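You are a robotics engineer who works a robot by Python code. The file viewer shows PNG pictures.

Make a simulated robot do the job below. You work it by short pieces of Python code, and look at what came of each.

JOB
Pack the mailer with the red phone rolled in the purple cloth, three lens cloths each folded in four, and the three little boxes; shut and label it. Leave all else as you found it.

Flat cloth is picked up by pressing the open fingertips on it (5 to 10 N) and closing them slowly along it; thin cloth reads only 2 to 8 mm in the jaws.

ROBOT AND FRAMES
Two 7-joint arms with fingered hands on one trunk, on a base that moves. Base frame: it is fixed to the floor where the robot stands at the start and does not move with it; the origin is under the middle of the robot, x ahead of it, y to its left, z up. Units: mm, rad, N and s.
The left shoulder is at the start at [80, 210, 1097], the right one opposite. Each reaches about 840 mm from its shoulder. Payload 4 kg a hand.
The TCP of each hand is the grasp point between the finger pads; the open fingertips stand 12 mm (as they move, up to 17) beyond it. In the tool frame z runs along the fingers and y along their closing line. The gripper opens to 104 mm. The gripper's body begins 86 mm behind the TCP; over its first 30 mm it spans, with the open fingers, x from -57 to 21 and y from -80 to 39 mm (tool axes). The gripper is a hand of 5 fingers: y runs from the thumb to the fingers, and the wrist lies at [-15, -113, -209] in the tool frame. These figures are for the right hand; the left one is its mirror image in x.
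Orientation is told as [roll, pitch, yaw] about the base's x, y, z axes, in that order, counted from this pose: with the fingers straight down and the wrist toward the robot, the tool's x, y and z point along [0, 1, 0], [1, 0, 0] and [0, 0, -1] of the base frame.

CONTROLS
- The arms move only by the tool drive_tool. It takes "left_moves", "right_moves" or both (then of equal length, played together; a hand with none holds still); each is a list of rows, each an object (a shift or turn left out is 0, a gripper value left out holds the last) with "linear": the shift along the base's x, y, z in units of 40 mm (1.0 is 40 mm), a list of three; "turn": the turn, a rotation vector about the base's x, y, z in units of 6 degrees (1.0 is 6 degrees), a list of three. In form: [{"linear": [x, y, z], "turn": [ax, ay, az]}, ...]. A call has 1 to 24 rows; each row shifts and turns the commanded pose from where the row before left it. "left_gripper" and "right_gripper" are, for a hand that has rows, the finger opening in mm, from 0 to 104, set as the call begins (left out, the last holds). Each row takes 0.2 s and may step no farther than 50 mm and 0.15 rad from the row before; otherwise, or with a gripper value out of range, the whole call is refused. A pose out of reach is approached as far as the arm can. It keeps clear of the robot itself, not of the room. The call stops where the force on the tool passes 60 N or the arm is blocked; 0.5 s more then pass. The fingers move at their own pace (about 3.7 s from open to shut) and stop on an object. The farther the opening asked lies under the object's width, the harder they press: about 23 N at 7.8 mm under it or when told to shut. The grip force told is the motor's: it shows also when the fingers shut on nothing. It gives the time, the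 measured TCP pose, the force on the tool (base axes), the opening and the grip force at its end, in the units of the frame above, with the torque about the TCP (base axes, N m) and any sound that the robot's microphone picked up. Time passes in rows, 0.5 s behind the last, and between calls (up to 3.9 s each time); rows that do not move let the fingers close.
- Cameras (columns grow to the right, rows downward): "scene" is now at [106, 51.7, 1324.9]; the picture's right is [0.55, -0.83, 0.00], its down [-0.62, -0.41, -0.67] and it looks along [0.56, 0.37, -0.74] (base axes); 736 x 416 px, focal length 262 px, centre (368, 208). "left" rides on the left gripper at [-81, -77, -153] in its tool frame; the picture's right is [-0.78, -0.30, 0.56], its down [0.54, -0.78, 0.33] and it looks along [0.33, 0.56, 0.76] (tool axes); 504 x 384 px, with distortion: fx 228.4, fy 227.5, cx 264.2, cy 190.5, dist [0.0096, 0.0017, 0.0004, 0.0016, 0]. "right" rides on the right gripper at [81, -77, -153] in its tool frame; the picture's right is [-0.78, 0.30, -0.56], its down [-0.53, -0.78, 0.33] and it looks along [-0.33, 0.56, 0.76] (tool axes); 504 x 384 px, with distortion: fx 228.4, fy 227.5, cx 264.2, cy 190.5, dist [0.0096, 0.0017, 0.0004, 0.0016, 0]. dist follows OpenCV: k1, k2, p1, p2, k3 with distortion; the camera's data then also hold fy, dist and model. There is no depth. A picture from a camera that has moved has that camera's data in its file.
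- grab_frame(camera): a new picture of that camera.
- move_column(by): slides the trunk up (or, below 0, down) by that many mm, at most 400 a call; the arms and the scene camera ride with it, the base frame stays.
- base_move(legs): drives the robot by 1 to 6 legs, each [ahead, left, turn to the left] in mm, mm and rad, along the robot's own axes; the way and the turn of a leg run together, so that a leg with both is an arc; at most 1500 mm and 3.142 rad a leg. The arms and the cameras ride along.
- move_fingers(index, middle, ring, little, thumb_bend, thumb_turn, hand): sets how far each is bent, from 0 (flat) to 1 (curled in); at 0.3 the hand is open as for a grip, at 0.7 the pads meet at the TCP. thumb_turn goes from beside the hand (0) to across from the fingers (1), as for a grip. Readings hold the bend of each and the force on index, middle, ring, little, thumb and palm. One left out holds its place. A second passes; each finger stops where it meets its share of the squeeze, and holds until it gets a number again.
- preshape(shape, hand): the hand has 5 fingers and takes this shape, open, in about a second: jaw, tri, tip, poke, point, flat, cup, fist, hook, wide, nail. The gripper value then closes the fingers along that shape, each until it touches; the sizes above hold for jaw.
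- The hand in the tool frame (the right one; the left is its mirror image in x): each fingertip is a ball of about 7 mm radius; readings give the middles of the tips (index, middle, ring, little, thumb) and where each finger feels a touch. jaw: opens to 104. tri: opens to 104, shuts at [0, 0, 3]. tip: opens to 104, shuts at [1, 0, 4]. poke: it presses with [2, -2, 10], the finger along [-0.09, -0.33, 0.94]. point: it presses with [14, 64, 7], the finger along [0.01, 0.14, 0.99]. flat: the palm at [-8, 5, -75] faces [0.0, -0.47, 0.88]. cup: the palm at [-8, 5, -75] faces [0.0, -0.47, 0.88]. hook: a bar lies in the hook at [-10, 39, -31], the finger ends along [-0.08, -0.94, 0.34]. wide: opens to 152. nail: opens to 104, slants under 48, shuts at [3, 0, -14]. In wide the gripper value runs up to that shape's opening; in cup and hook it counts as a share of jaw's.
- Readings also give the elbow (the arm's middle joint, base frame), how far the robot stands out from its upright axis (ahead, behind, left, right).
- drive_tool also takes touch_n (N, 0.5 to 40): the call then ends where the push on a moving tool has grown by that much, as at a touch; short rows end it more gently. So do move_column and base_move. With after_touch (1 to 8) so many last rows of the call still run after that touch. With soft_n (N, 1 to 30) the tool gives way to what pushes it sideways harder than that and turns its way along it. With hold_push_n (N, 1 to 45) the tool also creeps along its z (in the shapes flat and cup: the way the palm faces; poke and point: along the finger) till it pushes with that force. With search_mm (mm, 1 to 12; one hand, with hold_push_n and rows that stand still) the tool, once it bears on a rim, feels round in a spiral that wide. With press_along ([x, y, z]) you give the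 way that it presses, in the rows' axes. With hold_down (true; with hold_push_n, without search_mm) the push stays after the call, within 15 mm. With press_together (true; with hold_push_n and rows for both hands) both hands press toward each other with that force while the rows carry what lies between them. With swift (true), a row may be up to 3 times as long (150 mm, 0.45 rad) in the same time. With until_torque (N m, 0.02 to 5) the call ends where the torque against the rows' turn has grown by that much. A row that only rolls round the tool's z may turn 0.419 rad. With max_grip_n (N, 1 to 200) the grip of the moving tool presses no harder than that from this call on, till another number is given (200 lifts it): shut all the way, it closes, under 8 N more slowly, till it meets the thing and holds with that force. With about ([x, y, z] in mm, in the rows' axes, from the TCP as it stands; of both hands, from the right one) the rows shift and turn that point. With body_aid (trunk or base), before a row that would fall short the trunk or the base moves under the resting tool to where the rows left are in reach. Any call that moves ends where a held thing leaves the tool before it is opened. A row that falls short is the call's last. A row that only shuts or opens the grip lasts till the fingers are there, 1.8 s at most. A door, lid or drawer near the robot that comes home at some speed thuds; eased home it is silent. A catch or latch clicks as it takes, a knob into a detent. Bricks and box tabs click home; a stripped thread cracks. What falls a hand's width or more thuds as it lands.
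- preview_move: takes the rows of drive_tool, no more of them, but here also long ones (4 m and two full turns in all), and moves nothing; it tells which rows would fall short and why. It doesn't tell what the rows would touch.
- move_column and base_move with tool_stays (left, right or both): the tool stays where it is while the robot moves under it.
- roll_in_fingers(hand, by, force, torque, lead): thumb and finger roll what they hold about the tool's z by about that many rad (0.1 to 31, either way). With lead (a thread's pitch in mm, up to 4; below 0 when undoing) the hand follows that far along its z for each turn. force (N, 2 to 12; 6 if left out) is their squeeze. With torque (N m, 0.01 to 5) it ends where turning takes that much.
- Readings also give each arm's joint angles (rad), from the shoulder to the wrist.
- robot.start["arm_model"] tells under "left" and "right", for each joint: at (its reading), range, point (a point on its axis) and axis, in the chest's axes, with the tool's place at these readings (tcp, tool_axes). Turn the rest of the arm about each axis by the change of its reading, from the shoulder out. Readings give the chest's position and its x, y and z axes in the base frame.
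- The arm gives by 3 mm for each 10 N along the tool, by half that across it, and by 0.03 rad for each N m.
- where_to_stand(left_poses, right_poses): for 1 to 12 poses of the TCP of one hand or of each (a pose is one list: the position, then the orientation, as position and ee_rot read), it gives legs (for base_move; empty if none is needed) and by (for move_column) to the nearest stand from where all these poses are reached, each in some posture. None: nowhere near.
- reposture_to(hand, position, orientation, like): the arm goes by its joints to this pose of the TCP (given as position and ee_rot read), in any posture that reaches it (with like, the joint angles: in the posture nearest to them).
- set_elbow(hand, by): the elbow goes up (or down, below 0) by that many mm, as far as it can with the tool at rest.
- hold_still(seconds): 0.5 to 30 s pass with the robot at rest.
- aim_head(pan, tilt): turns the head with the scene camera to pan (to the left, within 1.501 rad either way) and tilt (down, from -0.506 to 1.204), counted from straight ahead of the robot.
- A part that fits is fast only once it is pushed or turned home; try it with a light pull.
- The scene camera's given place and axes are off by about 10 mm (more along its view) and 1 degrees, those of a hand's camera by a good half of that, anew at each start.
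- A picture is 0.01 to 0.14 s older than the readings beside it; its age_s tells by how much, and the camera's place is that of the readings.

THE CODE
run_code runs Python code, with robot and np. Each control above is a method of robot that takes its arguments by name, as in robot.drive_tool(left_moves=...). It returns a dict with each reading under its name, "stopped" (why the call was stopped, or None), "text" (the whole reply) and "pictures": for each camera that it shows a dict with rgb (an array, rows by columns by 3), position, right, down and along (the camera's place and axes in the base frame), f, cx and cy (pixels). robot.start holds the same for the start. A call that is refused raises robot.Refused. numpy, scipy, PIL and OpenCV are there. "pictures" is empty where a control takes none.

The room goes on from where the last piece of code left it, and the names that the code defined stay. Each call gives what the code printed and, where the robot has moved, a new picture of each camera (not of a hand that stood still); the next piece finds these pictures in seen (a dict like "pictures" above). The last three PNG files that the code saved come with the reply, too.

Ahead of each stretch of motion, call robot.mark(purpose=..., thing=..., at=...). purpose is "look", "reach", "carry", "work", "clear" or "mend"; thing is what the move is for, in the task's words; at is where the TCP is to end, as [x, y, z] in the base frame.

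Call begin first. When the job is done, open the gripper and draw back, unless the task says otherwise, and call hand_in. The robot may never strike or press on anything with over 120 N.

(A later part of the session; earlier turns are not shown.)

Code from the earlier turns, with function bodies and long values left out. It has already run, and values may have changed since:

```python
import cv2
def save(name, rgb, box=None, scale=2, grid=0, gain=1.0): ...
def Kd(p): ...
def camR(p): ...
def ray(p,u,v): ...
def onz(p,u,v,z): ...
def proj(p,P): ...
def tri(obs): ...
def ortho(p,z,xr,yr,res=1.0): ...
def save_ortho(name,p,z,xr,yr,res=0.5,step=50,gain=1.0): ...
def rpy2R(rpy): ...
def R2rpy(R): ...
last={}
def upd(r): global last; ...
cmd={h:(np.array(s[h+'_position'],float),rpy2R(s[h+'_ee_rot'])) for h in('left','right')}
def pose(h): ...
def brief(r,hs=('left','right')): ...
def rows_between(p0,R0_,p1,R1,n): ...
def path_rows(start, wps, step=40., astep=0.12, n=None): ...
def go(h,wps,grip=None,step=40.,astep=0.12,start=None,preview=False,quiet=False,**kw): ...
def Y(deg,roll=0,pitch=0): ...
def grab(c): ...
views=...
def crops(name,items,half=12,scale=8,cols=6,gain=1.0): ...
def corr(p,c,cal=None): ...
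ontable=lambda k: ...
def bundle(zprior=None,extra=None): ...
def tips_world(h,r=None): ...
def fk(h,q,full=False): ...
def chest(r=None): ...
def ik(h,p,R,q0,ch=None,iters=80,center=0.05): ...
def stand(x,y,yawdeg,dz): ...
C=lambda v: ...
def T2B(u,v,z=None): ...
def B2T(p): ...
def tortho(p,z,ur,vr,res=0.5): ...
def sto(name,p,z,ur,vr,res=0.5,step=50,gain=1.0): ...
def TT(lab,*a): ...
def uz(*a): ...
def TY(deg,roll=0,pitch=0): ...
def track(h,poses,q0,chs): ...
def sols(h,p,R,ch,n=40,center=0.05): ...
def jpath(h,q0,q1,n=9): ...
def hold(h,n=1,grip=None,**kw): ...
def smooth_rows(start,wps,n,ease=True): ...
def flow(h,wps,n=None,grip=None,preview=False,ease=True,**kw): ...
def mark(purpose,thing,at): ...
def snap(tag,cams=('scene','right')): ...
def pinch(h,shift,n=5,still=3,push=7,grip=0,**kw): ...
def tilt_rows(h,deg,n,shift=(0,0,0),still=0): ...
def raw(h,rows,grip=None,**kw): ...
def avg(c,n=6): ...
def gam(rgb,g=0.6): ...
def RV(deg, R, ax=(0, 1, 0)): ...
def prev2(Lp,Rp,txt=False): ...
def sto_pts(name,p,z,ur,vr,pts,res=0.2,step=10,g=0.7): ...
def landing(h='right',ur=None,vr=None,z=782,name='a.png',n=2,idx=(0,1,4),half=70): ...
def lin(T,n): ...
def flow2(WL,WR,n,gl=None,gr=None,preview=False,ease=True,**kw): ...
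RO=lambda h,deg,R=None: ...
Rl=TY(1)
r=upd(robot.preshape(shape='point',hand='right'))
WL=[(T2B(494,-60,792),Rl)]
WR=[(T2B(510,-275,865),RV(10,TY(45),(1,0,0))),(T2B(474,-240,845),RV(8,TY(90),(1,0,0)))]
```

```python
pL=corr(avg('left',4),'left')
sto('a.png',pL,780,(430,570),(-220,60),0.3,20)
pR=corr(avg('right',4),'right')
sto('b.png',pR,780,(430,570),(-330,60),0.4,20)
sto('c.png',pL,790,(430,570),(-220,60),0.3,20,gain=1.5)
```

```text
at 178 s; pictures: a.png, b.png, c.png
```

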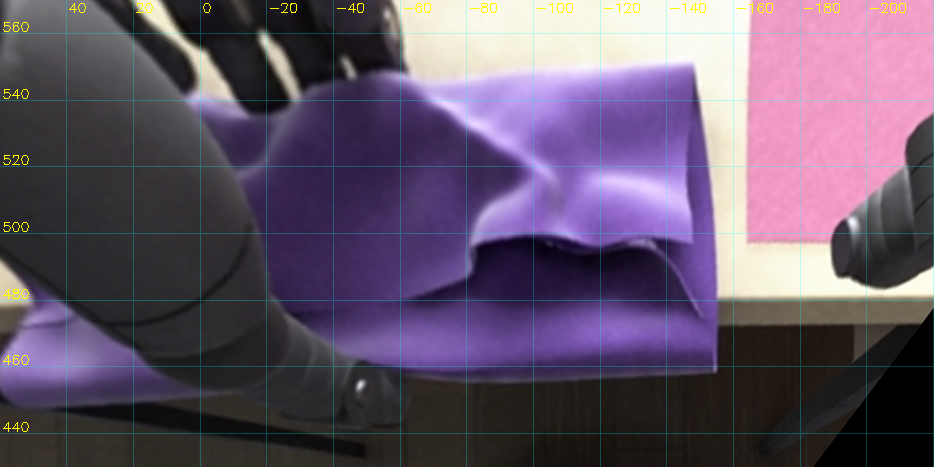

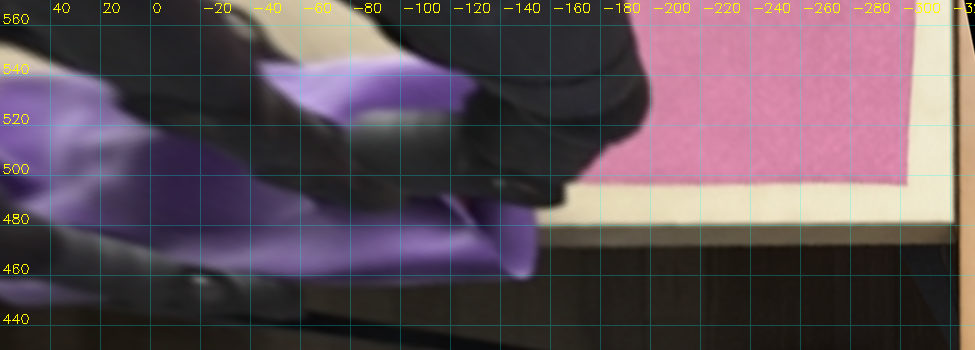

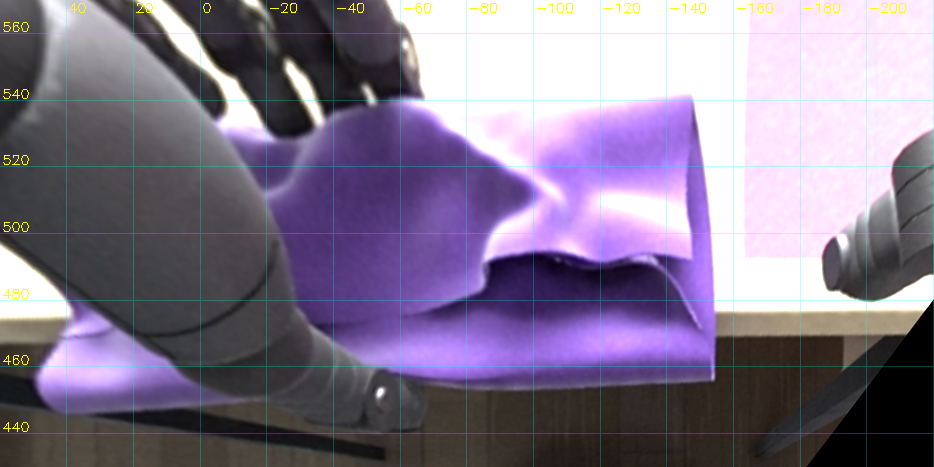

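```python
Rr=RV(8,TY(90),(1,0,0)); CP=np.array([14,64,7.])
def rtcp(u,v,z): return T2B(u,v,z)-Rr@CP
mark('carry','red phone rolled in the purple cloth',T2B(488.5,-60,792))
flow2([(T2B(488.5,-60,792),Rl)],[(rtcp(459,-125,825),Rr),(rtcp(459,-112,808),Rr)],6)
tl=B2T(tips_world('left')); print(tl,last['left_touch'])
print('right contact',B2T(pose('right')[0]+pose('right')[1]@CP))
snap('30',['scene','left','right'])
save('l.png',views['L30'][1]['rgb'],(150,80,450,384),3)
save('r.png',views['R30'][1]['rgb'],(150,60,400,260),4)
```

```text
t 179.8 stopped: None
left pos [493.1, -4.8, 791.1] rot [0.005, -0.009, 0.127] F [2.5, 0.2, 4.8] T [0.3, -0.12, 0.04] open 68.5 grip 6.1 ff [1.9, 2.1, 0.2, 0.1, 0.4, 0.0] elb [234.0, 258.0, 961.0]
right pos [488.6, -122.5, 804.7] rot [0.0, -0.143, 1.674] F [-0.1, 1.8, 0.8] T [-0.41, -0.04, 0.07] open 0.0 grip 0.2 ff [0.0, 0.0, 0.0, 0.0, 0.0, 0.0] elb [400.0, -438.0, 1209.0]
  > left joints allow a turn about the tool's z of: [1.745, -0.698]
  > right joints allow a turn about the tool's z of: [0.524, -3.665]
   left T: [489.6 -58.9 791.1] q [0.768, -0.087, -1.962, 1.6, -0.698, -1.408, 1.239]
   right T: [ 472.2 -175.4  804.7] q [1.316, 1.346, -2.51, 1.751, -0.768, 0.527, 1.213]
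[[529.  -64.  787.8]
 [528.1 -47.5 787.8]
 [526.4 -30.4 791.3]
 [523.8 -15.8 803.9]
 [443.8 -60.9 787.5]] [[-10.1, 42.1, 11.3], [7.2, 37.8, 10.7], None, None, [-0.7, -39.4, 3.3]]
right contact [ 458.6 -110.9  806.9]
at 180 s; pictures: scene, right, left, l.png, r.png
```

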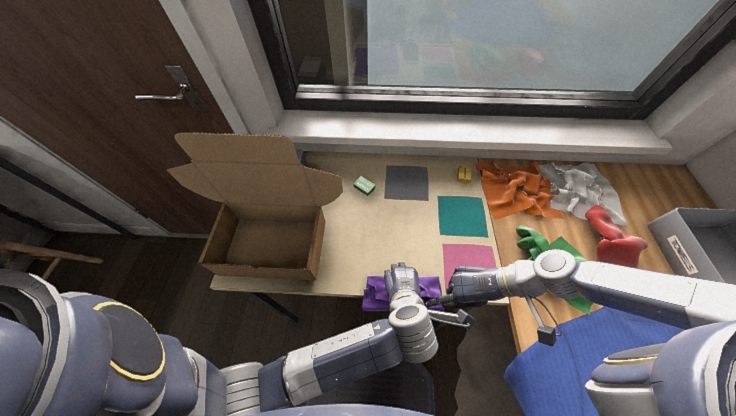

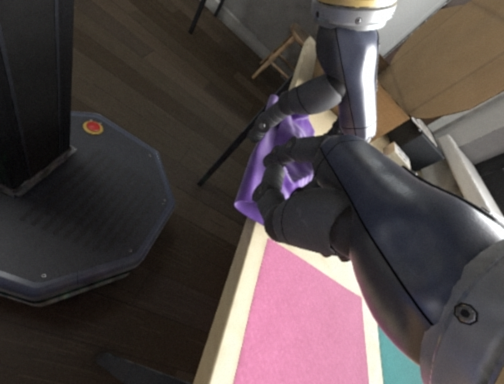

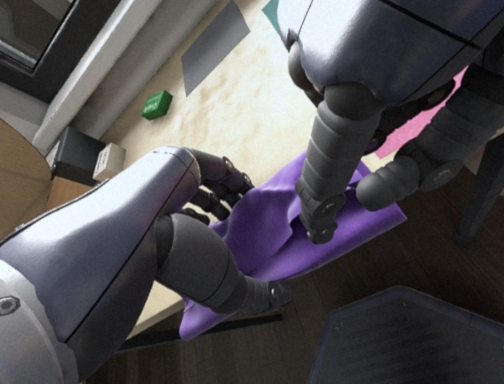

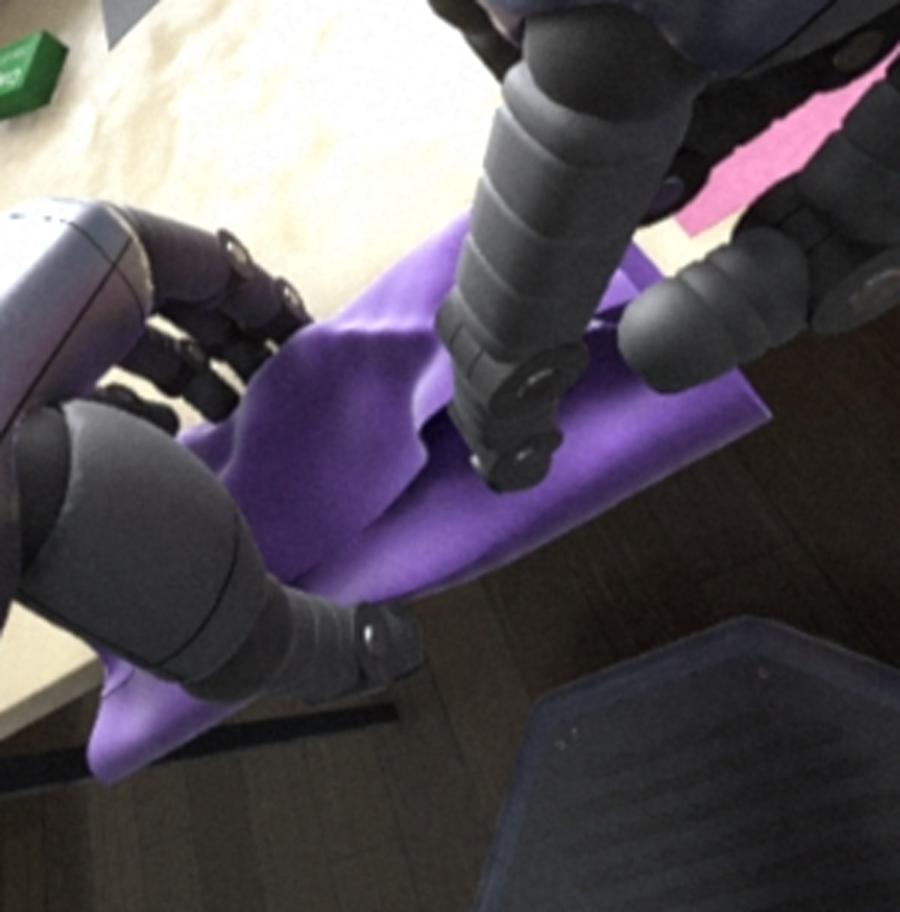

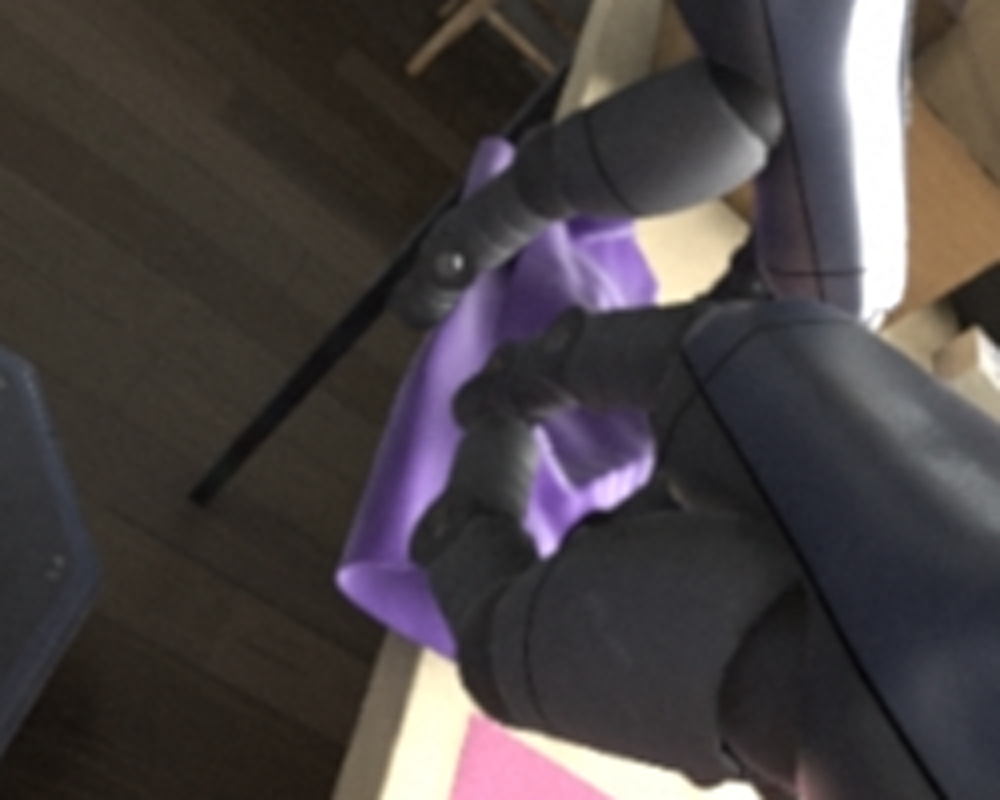

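```python
Rl2=RV(-10,TY(1))
mark('work','red phone rolled in the purple cloth',rtcp(459,-112,789))
flow2([(T2B(485.5,-60.5,788.5),Rl2)],[(rtcp(459,-112.5,795),Rr)],6,gl=83)
print(B2T(tips_world('left')),last['left_touch'])
print('right contact',B2T(pose('right')[0]+pose('right')[1]@CP))
views['L31']=('left',avg('left',4)); views['S31']=('scene',avg('scene',4))
flow('right',[(rtcp(459,-112.5,789),Rr)],n=3)
print('right contact',B2T(pose('right')[0]+pose('right')[1]@CP),last['right_touch'])
views['L32']=('left',avg('left',4)); views['S32']=('scene',avg('scene',4)); views['R32']=('right',avg('right',4))
save('l0.png',views['L31'][1]['rgb'],(150,80,450,384),3)
save('l.png',views['L32'][1]['rgb'],(150,80,450,384),3)
save('r.png',views['R32'][1]['rgb'],(150,60,400,260),4)
```

```text
t 181.7 stopped: None
left pos [488.5, -5.8, 786.4] rot [0.0, -0.174, 0.127] F [0.3, -0.9, 0.0] T [0.1, -0.06, 0.1] open 84.6 grip 0.0 ff [0.0, 0.0, 0.0, 0.1, 0.1, 0.0] elb [256.0, 280.0, 960.0]
right pos [488.8, -123.0, 792.4] rot [0.0, -0.143, 1.674] F [0.0, -1.3, 1.0] T [-0.03, 0.05, 0.03] open 0.0 grip 0.1 ff [0.0, 0.1, 0.0, 0.1, 0.1, 0.0] elb [400.0, -436.0, 1199.0]
  > left joints allow a turn about the tool's z of: [2.094, -0.698]
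  > right joints allow a turn about the tool's z of: [0.524, -3.665]
   left T: [484.9 -59.4 786.4] q [0.639, 0.003, -2.039, 1.548, -0.815, -1.443, 1.485]
   right T: [ 472.4 -175.9  792.4] q [1.316, 1.311, -2.519, 1.712, -0.771, 0.529, 1.192]
[[534.  -64.2 791.4]
 [533.3 -46.6 791.6]
 [533.2 -30.2 793.9]
 [530.3 -14.3 809.3]
 [436.4 -60.  774.9]] [[-10.1, 42.1, 11.3], [7.2, 37.8, 10.7], None, None, [-0.7, -39.4, 3.3]]
right contact [ 458.8 -111.5  794.6]
t 182.6 stopped: None
right pos [489.1, -123.4, 786.1] rot [0.0, -0.145, 1.674] F [1.7, -1.5, 1.9] T [0.05, 0.25, 0.22] open 0.0 grip 0.0 ff [0.0, 0.0, 0.1, 0.0, 0.0, 0.0] elb [399.0, -435.0, 1194.0]
  > right joints allow a turn about the tool's z of: [0.524, -3.665]
   T: [ 472.6 -176.3  786.1] q [1.316, 1.292, -2.52, 1.691, -0.771, 0.534, 1.18]
right contact [ 459.  -111.9  788.4] [None, None, None, None, [2.0, -12.1, 13.5]]
at 183 s; pictures: scene, right, left, l0.png, l.png, r.png
```

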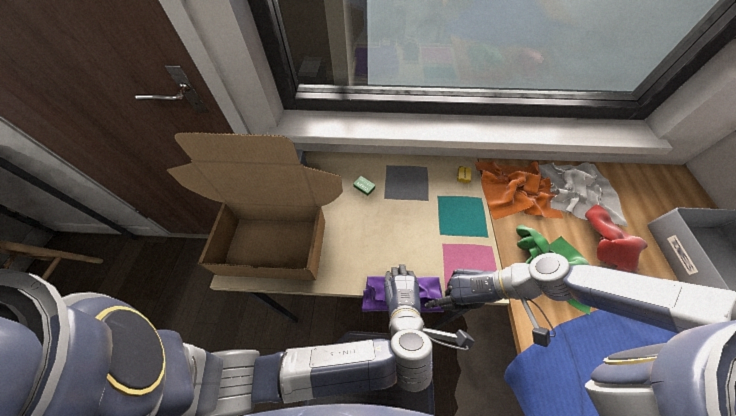

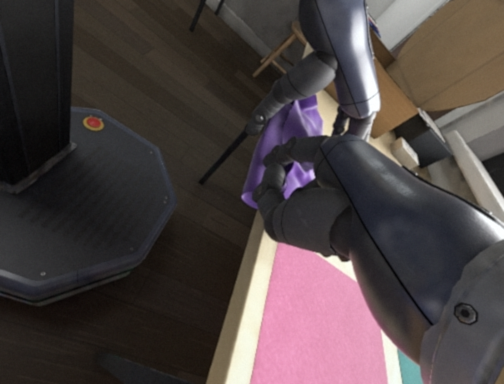

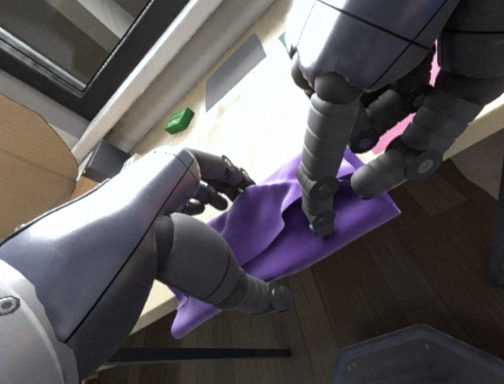

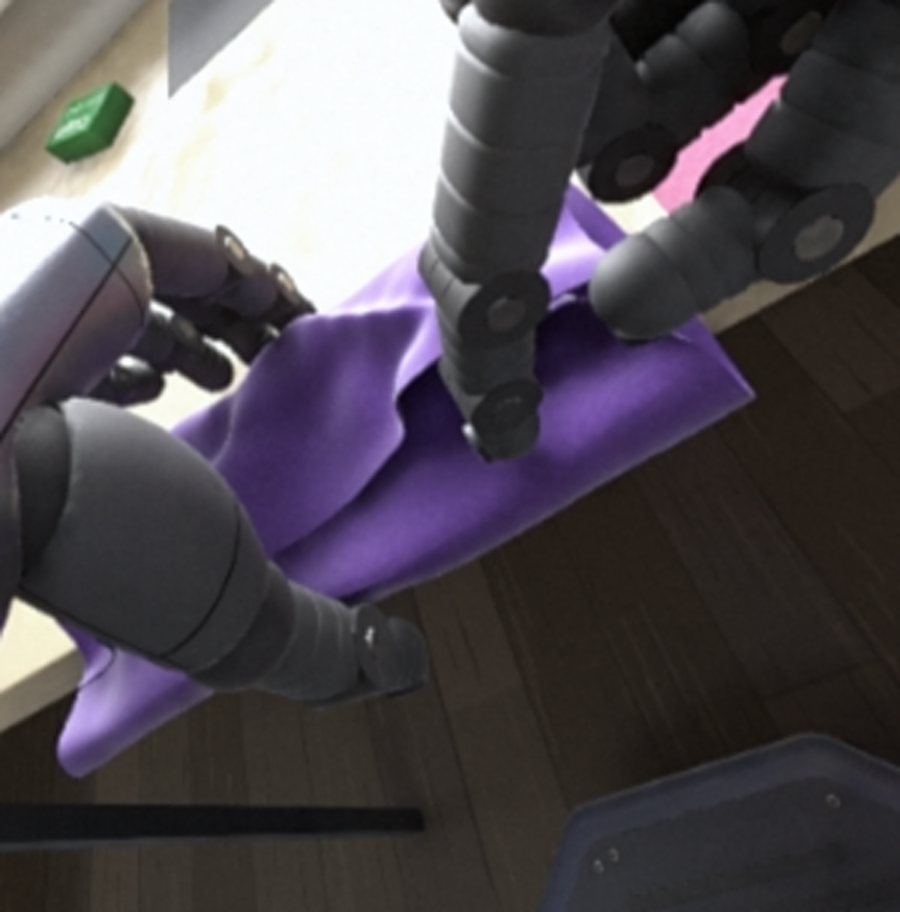

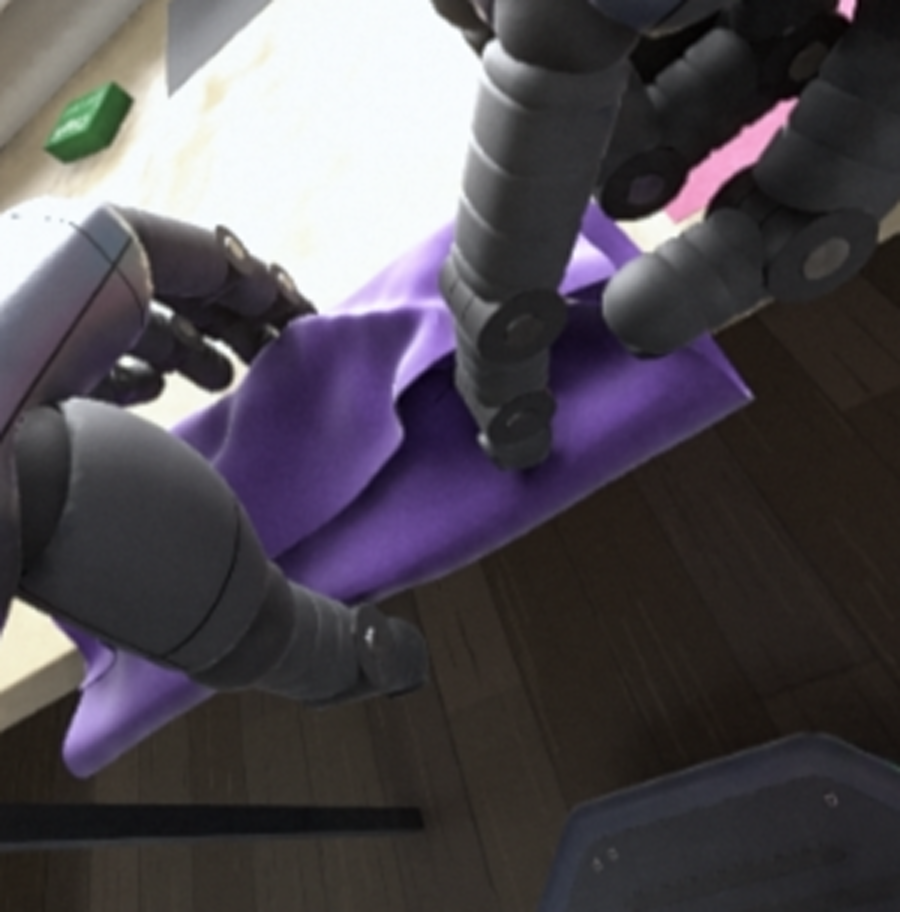

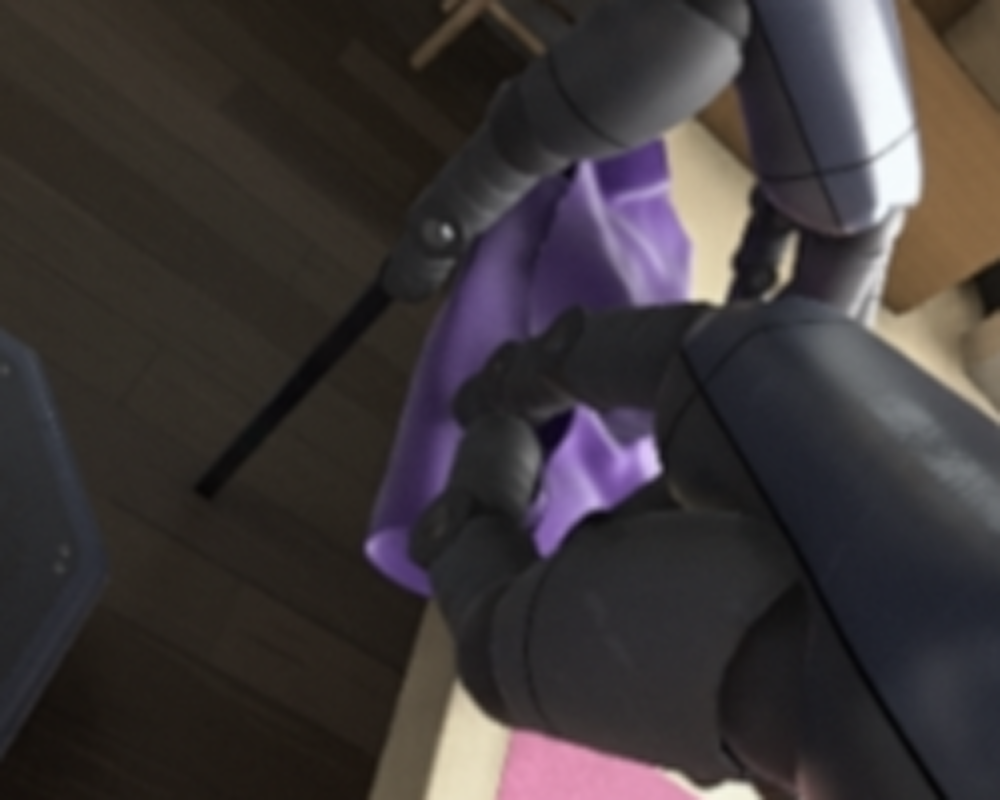

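```python
def flowpts(a,b,pts,win=13):
    g0=cv2.cvtColor(views[a][1]['rgb'],cv2.COLOR_RGB2GRAY); g1=cv2.cvtColor(views[b][1]['rgb'],cv2.COLOR_RGB2GRAY)
    p0=np.float32(pts).reshape(-1,1,2)
    p1,st,err=cv2.calcOpticalFlowPyrLK(g0,g1,p0,None,winSize=(win,win),maxLevel=2)
    return (p1-p0).reshape(-1,2)
P=[(250,186),(272,178),(215,222),(283,213),(178,336),(398,211),(180,120)]
print(np.round(flowpts('L31','L32',P),2).tolist())
pc=C('L32'); X=T2B(522,-90,790); print('px per 5mm rise',proj(pc,X),proj(pc,X+[0,0,5])-proj(pc,X))
flow('right',[(rtcp(459,-112.5,786.5),Rr)],n=2)
print('right contact',B2T(pose('right')[0]+pose('right')[1]@CP))
views['L33']=('left',avg('left',4)); views['R33']=('right',avg('right',4))
print(np.round(flowpts('L31','L33',P),2).tolist())
save('l.png',views['L33'][1]['rgb'],(150,80,450,384),3)
```

```text
[[0.07999999821186066, 0.05000000074505806], [-0.6399999856948853, 0.20999999344348907], [-0.4699999988079071, -0.10000000149011612], [-0.41999998688697815, 0.800000011920929], [1.6799999475479126, 0.23999999463558197], [-0.5699999928474426, 0.6700000166893005], [-0.4300000071525574, 0.009999999776482582]]
px per 5mm rise [[276.6 180.5]] [[-3.3 -2.8]]
t 183.4 stopped: None
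right pos [488.4, -123.1, 784.2] rot [0.0, -0.145, 1.674] F [1.7, -1.6, 3.0] T [-0.1, 0.29, 0.22] open 96.0 grip 0.1 ff [0.0, 0.0, 0.1, 0.0, 0.0, 0.0] elb [399.0, -435.0, 1192.1]
  > right joints allow a turn about the tool's z of: [0.524, -3.665]
   T: [ 471.9 -176.   784.2] q [1.316, 1.286, -2.524, 1.686, -0.771, 0.534, 1.176]
right contact [ 458.4 -111.5  786.5]
[[0.17000000178813934, 0.5600000023841858], [-0.6700000166893005, 0.8399999737739563], [-1.4600000381469727, -0.4300000071525574], [0.6299999952316284, 3.2100000381469727], [5.139999866485596, 0.9399999976158142], [0.03999999910593033, 1.559999942779541], [-0.25999999046325684, -0.019999999552965164]]
at 184 s; pictures: scene, right, l.png
```

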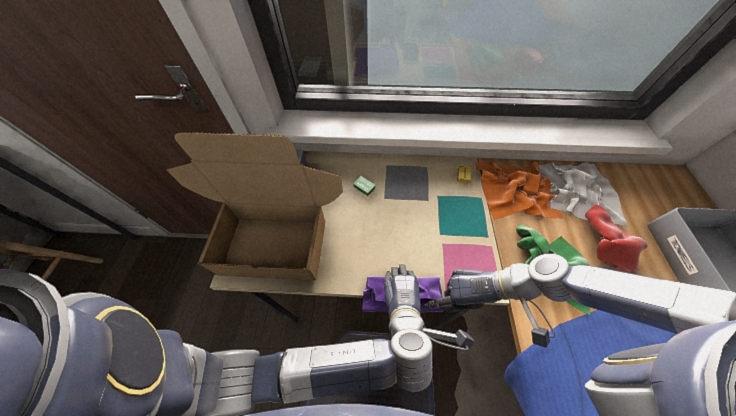

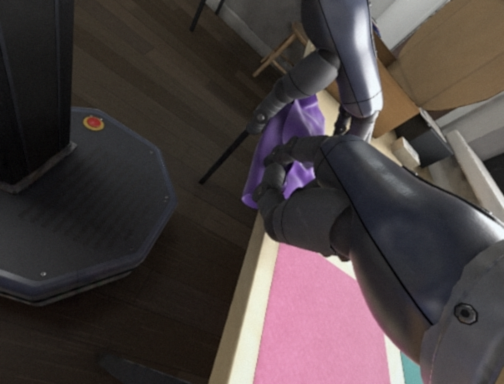

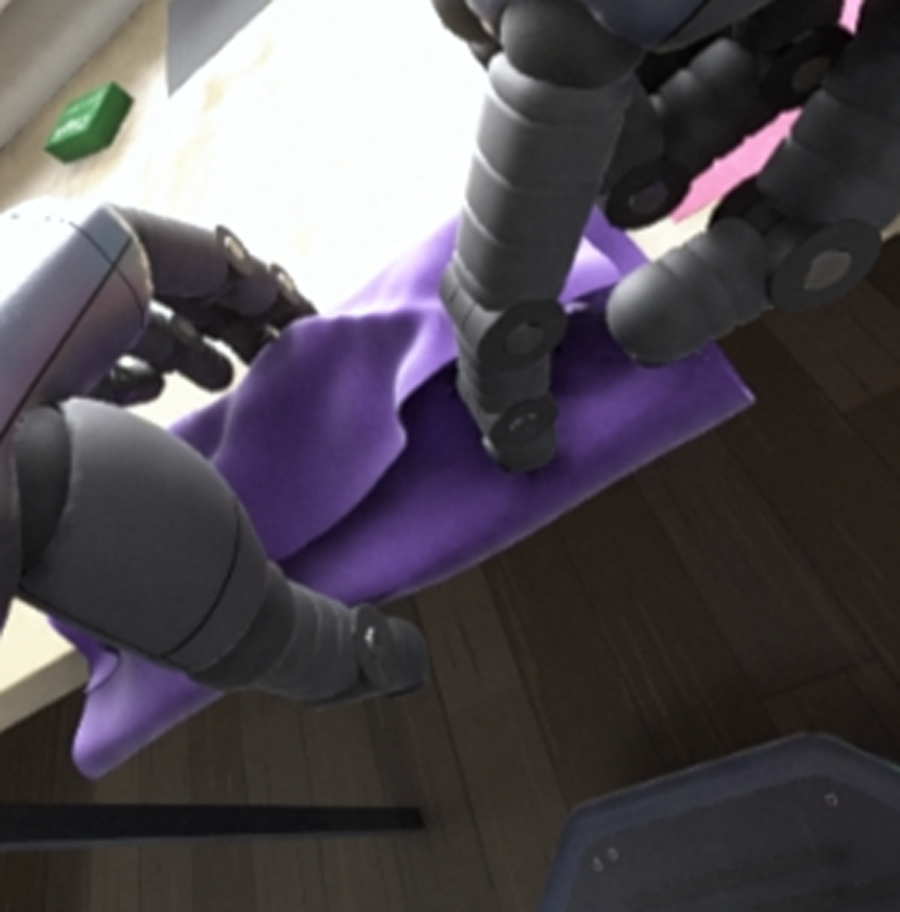

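```python
P=[(250,186),(272,178),(215,222),(283,213),(178,336),(398,211),(181,308),(242,262),(320,262)]
zs=[808,792,792,802,786,786,795,795,786]
fl=flowpts('L31','L33',P)
pc=C('L31'); piv=T2B(480,0,780)
for p,z,f in zip(P,zs,fl):
    X=onz(pc,p[0],p[1],z); out=[]
    for th in (5,10):
        X2=piv+RV(-th,np.eye(3))@(X-piv); out.append(np.round((proj(pc,X2)-proj(pc,X))[0],1).tolist())
    print(p,B2T(X),'seen',np.round(f,1),'pred 5/10',out)
a=views['L31'][1]['rgb'];b=views['L33'][1]['rgb']
g=lambda x: cv2.cvtColor(gam(x),cv2.COLOR_RGB2GRAY)
save('a.png',np.dstack([g(a),g(b),g(b)]),(150,120,420,360),4)
```

```text
(250, 186) [516.  -73.1 808. ] seen [0.2 0.6] pred 5/10 [[-1.9, 0.5], [-3.7, 1.3]]
(272, 178) [526.1 -87.1 792. ] seen [-0.7  0.8] pred 5/10 [[-2.3, -1.3], [-4.6, -2.3]]
(215, 222) [520.5 -15.6 792. ] seen [-1.5 -0.4] pred 5/10 [[-2.6, -0.3], [-5.3, -0.3]]
(283, 213) [479.  -91.5 802. ] seen [0.6 3.2] pred 5/10 [[0.8, 2.2], [1.8, 4.6]]
(178, 336) [439.2  39.4 786. ] seen [5.1 0.9] pred 5/10 [[3.6, 0.7], [7.2, 0.9]]
(398, 211) [ 449.8 -152.9  786. ] seen [0.  1.6] pred 5/10 [[1.4, 2.4], [2.6, 4.4]]
(181, 308) [455.3  25.5 795. ] seen [ 0.7 10.8] pred 5/10 [[2.1, 1.9], [4.4, 3.5]]
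(242, 262) [464.9 -44.1 795. ] seen [1.5 2.5] pred 5/10 [[1.4, 2.0], [2.9, 3.9]]
(320, 262) [442.8 -98.6 786. ] seen [0.9 1.8] pred 5/10 [[2.5, 1.8], [4.7, 3.2]]
at 184 s; pictures: a.png
```

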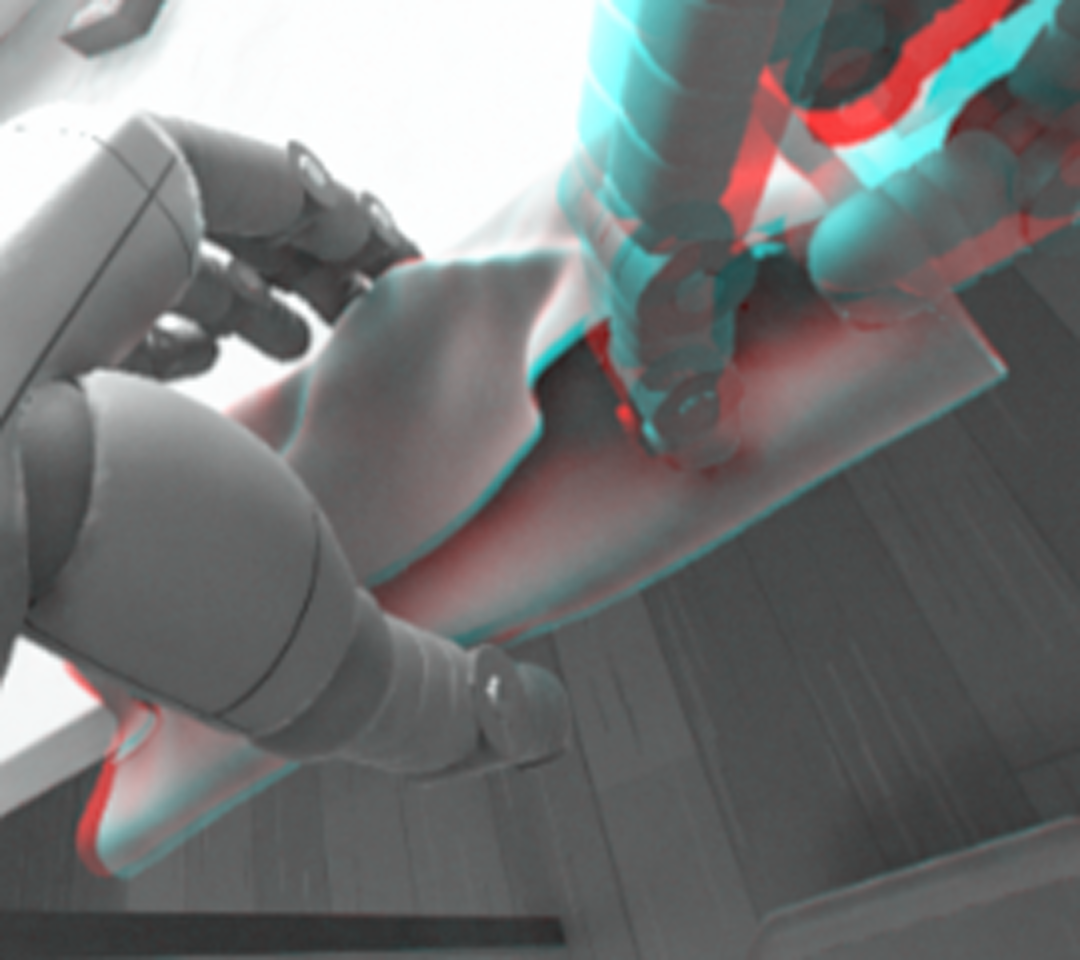

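```python
flow('right',[(rtcp(459,-112.5,784.6),Rr)],n=2)
print('right contact',B2T(pose('right')[0]+pose('right')[1]@CP))
views['L34']=('left',avg('left',4))
print(np.round(flowpts('L31','L34',P),1).tolist())
mark('reach','red phone rolled in the purple cloth',cmd['left'][0])
r=hold('left',6,grip=50,max_grip_n=14)
print(B2T(tips_world('left')),r['left_fingertips'],r.get('left_touch'))
views['L35']=('left',avg('left',4)); views['R35']=('right',avg('right',4))
save('l.png',views['L35'][1]['rgb'],(150,80,450,384),3)
save('r.png',gam(views['R35'][1]['rgb'],0.8),(150,60,400,260),4)
```

```text
t 184.2 stopped: None
right pos [489.0, -123.7, 781.6] rot [0.0, -0.145, 1.674] F [0.8, -1.2, 1.8] T [-0.05, 0.19, 0.21] open 96.0 grip 0.1 ff [0.0, 0.1, 0.0, 0.1, 0.1, 0.1] elb [399.0, -435.0, 1190.0]
  > right joints allow a turn about the tool's z of: [0.524, -3.665]
   T: [ 472.5 -176.6  781.6] q [1.316, 1.279, -2.524, 1.676, -0.771, 0.538, 1.171]
right contact [ 458.9 -112.2  783.9]
[[1.399999976158142, 3.5999999046325684], [-114.9000015258789, 0.20000000298023224], [-0.20000000298023224, 2.9000000953674316], [4.199999809265137, 10.300000190734863], [-10.399999618530273, -105.69999694824219], [-1.600000023841858, 0.5], [-71.0, 84.5], [275.79998779296875, -43.099998474121094], [-127.19999694824219, 89.19999694824219]]
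t 186.0 stopped: stopped in row 3 (left hand): the held thing left the tool; the commanded pose is now the measured one
left pos [488.3, -6.1, 786.8] rot [0.0, -0.173, 0.127] F [-0.6, -0.1, 0.3] T [-0.03, -0.18, 0.06] open 47.7 grip 0.1 ff [0.0, 0.7, 0.0, 0.0, 0.0, 0.0] elb [255.0, 280.0, 960.0]
  > left joints allow a turn about the tool's z of: [2.094, -0.698]
  > heard: thud
  > stopped in row 3 (left hand): the held thing left the tool; the commanded pose is now the measured one
[[517.2 -64.8 788.4]
 [515.7 -48.1 787.9]
 [516.6 -30.8 791.9]
 [515.1 -16.2 804.2]
 [453.3 -59.  778.2]] [[-5.7, 32.2, 4.0], [11.0, 30.9, 4.3], [28.3, 32.8, 0.6], [42.9, 33.7, -11.8], [1.2, -32.4, 3.1]] [None, [7.8, 30.4, 11.2], None, None, None]
at 187 s; pictures: scene, right, left, l.png, r.png
```

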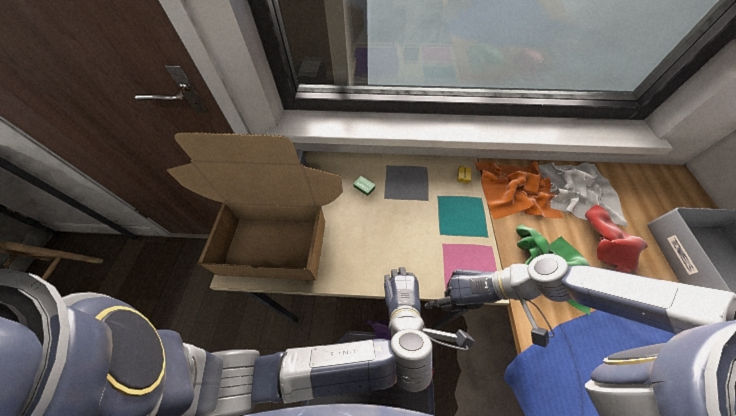

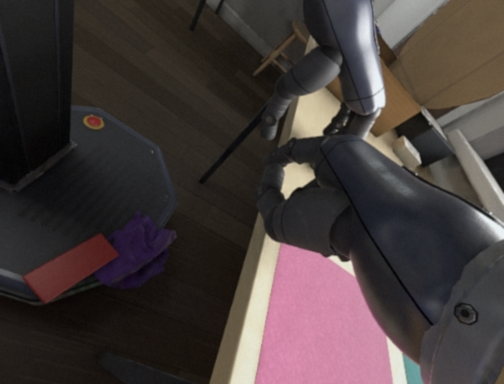

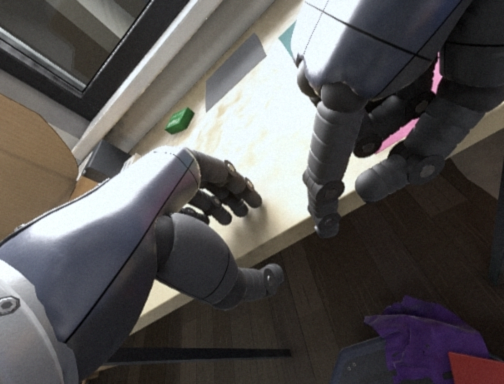

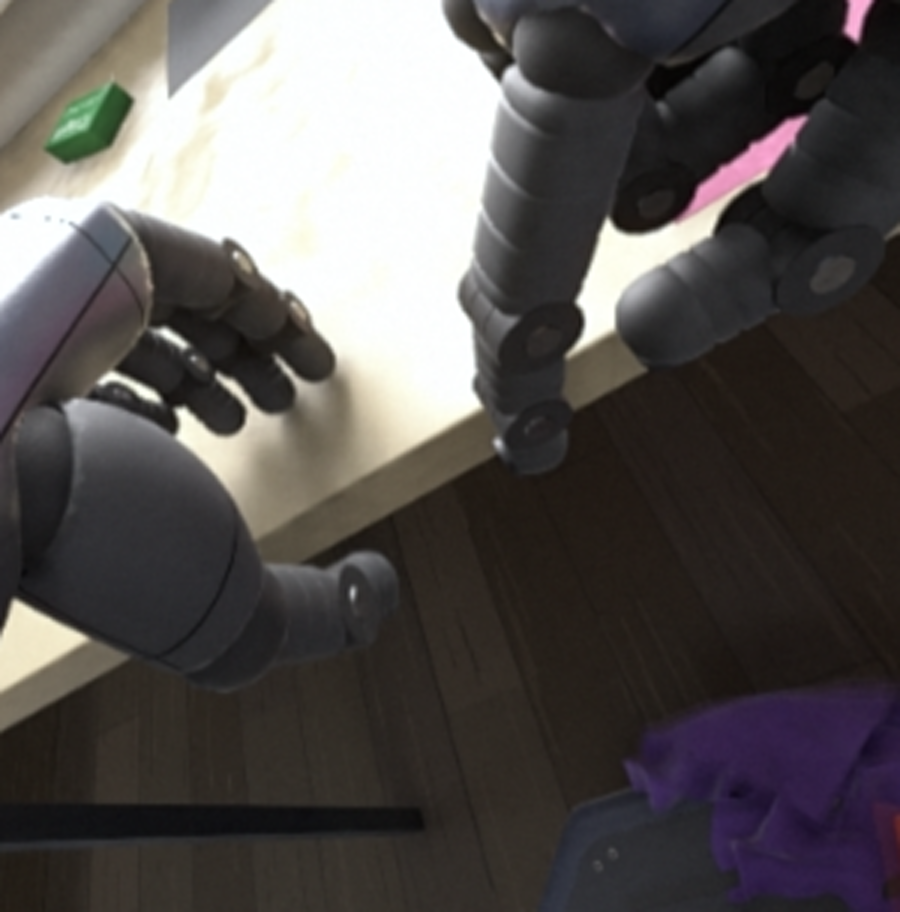

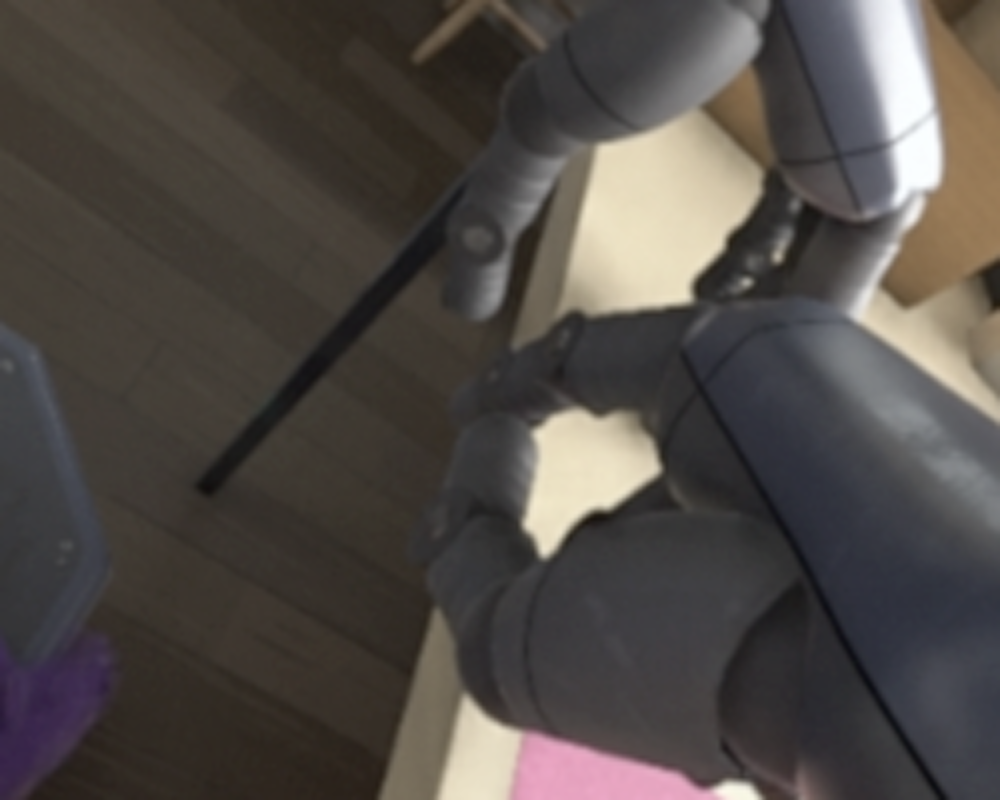

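```python
save('a.png',views['L34'][1]['rgb'],(150,80,450,384),3)
views['R36']=('right',avg('right',10)); views['L36']=('left',avg('left',10)); views['S36']=('scene',avg('scene',6))
save('r.png',gam(views['R36'][1]['rgb'],0.55),(0,60,250,384),4)
save('l.png',gam(views['L36'][1]['rgb'],0.55),(300,260,504,384),5)
print({k:v for k,v in last.items() if not k.startswith(('left','right'))})
```

```text
{'stopped': 'stopped in row 3 (left hand): the held thing left the tool; the commanded pose is now the measured one', 'clock': 186.0, 'trunk travel left (down, up)': [-635.0, 205.0], 'robot x, y, heading': [206.1, 38.2, 0.11], 'stands out': [340.0, 270.0, 300.0, 560.0], 'chest position': [205.4, 41.3, 1260.3], 'chest axes': [[0.9941, 0.1084, -0.0013], [-0.1084, 0.9941, 0.0012], [0.0014, -0.0011, 1.0]], 'head pan, tilt': [0.051, 0.998], 'arm_model': {'left': {'at': [1.62665, 0.88558, -0.80512, 2.00608, 1.11422, -1.78303, -0.11118], 'range': [[-1.8675, 1.8675], [-1.15192, 2.16421], [-2.56563, 2.56563], [0.03491, 2.56563], [-2.86234, 2.86234], [-2.00713, 2.00713], [-3.00197, 3.00197]], 'point': [[78.3, 207.7, 70.6], [78.4, 207.8, 0.6], [74.6, 277.5, -56.2], [51.8, 430.6, -199.6], [108.9, 422.7, -120.2], [241.0, 444.4, 33.7], [283.3, 444.5, -22.1]], 'axis': [[-0.0015, -0.002, 1.0], [0.9984, 0.0558, 0.0016], [0.0423, -0.7743, 0.6314], [0.7182, -0.4158, -0.558], [-0.6477, -0.1061, -0.7545], [0.0882, -0.994, 0.0641], [-0.6034, -0.0021, 0.7975]], 'slides': [False, False, False, False, False, False, False], 'tcp': [354.9, 429.9, -175.3], 'tool_axes': [[0.0003, 1.0, 0.0029], [1.0, -0.0003, 0.0019], [0.0019, 0.0029, -1.0]]}, 'right': {'at': [-1.43292, 1.15122, 0.81018, 1.78757, -1.1753, -1.70414, -0.01937], 'range': [[-1.8675, 1.8675], [-1.15192, 2.16421], [-2.56563, 2.56563], [0.03491, 2.56563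], [-2.86234, 2.86234], [-2.00713, 2.00713], [-3.00197, 3.00197]], 'point': [[78.3, -212.3, 69.8], [78.4, -212.2, -0.2], [89.7, -130.7, -36.7], [101.1, 55.9, -134.4], [163.6, 35.4, -61.7], [308.5, 31.0, 81.8], [350.7, 31.2, 26.0]], 'axis': [[0.0015, 0.002, -1.0], [0.9905, -0.1374, 0.0012], [0.1261, 0.9054, -0.4053], [0.6433, -0.3857, -0.6614], [0.7104, -0.0215, 0.7035], [-0.0157, -0.9998, -0.0147], [0.603, 0.0023, -0.7978]], 'slides': [False, False, False, False, False, False, False], 'tcp': [422.3, 46.6, -127.2], 'tool_axes': [[0.0002, 1.0, 0.003], [1.0, -0.0002, 0.0015], [0.0015, 0.003, -1.0]]}}, 'stopped in row 9 (right hand)': "the force on the tool changed by as much as was asked; the commanded pose now lies on the row's line, as far along as the tool got", 'stopped in row 20 (right hand)': 'the held thing left the tool; the commanded pose is now the measured one', 'stopped in row 3 (right hand)': 'the held thing left the tool; the commanded pose is now the measured one', 'heard': 'thud', 'stopped in row 3 (left hand)': 'the held thing left the tool; the commanded pose is now the measured one'}
at 188 s; pictures: a.png, r.png, l.png
```

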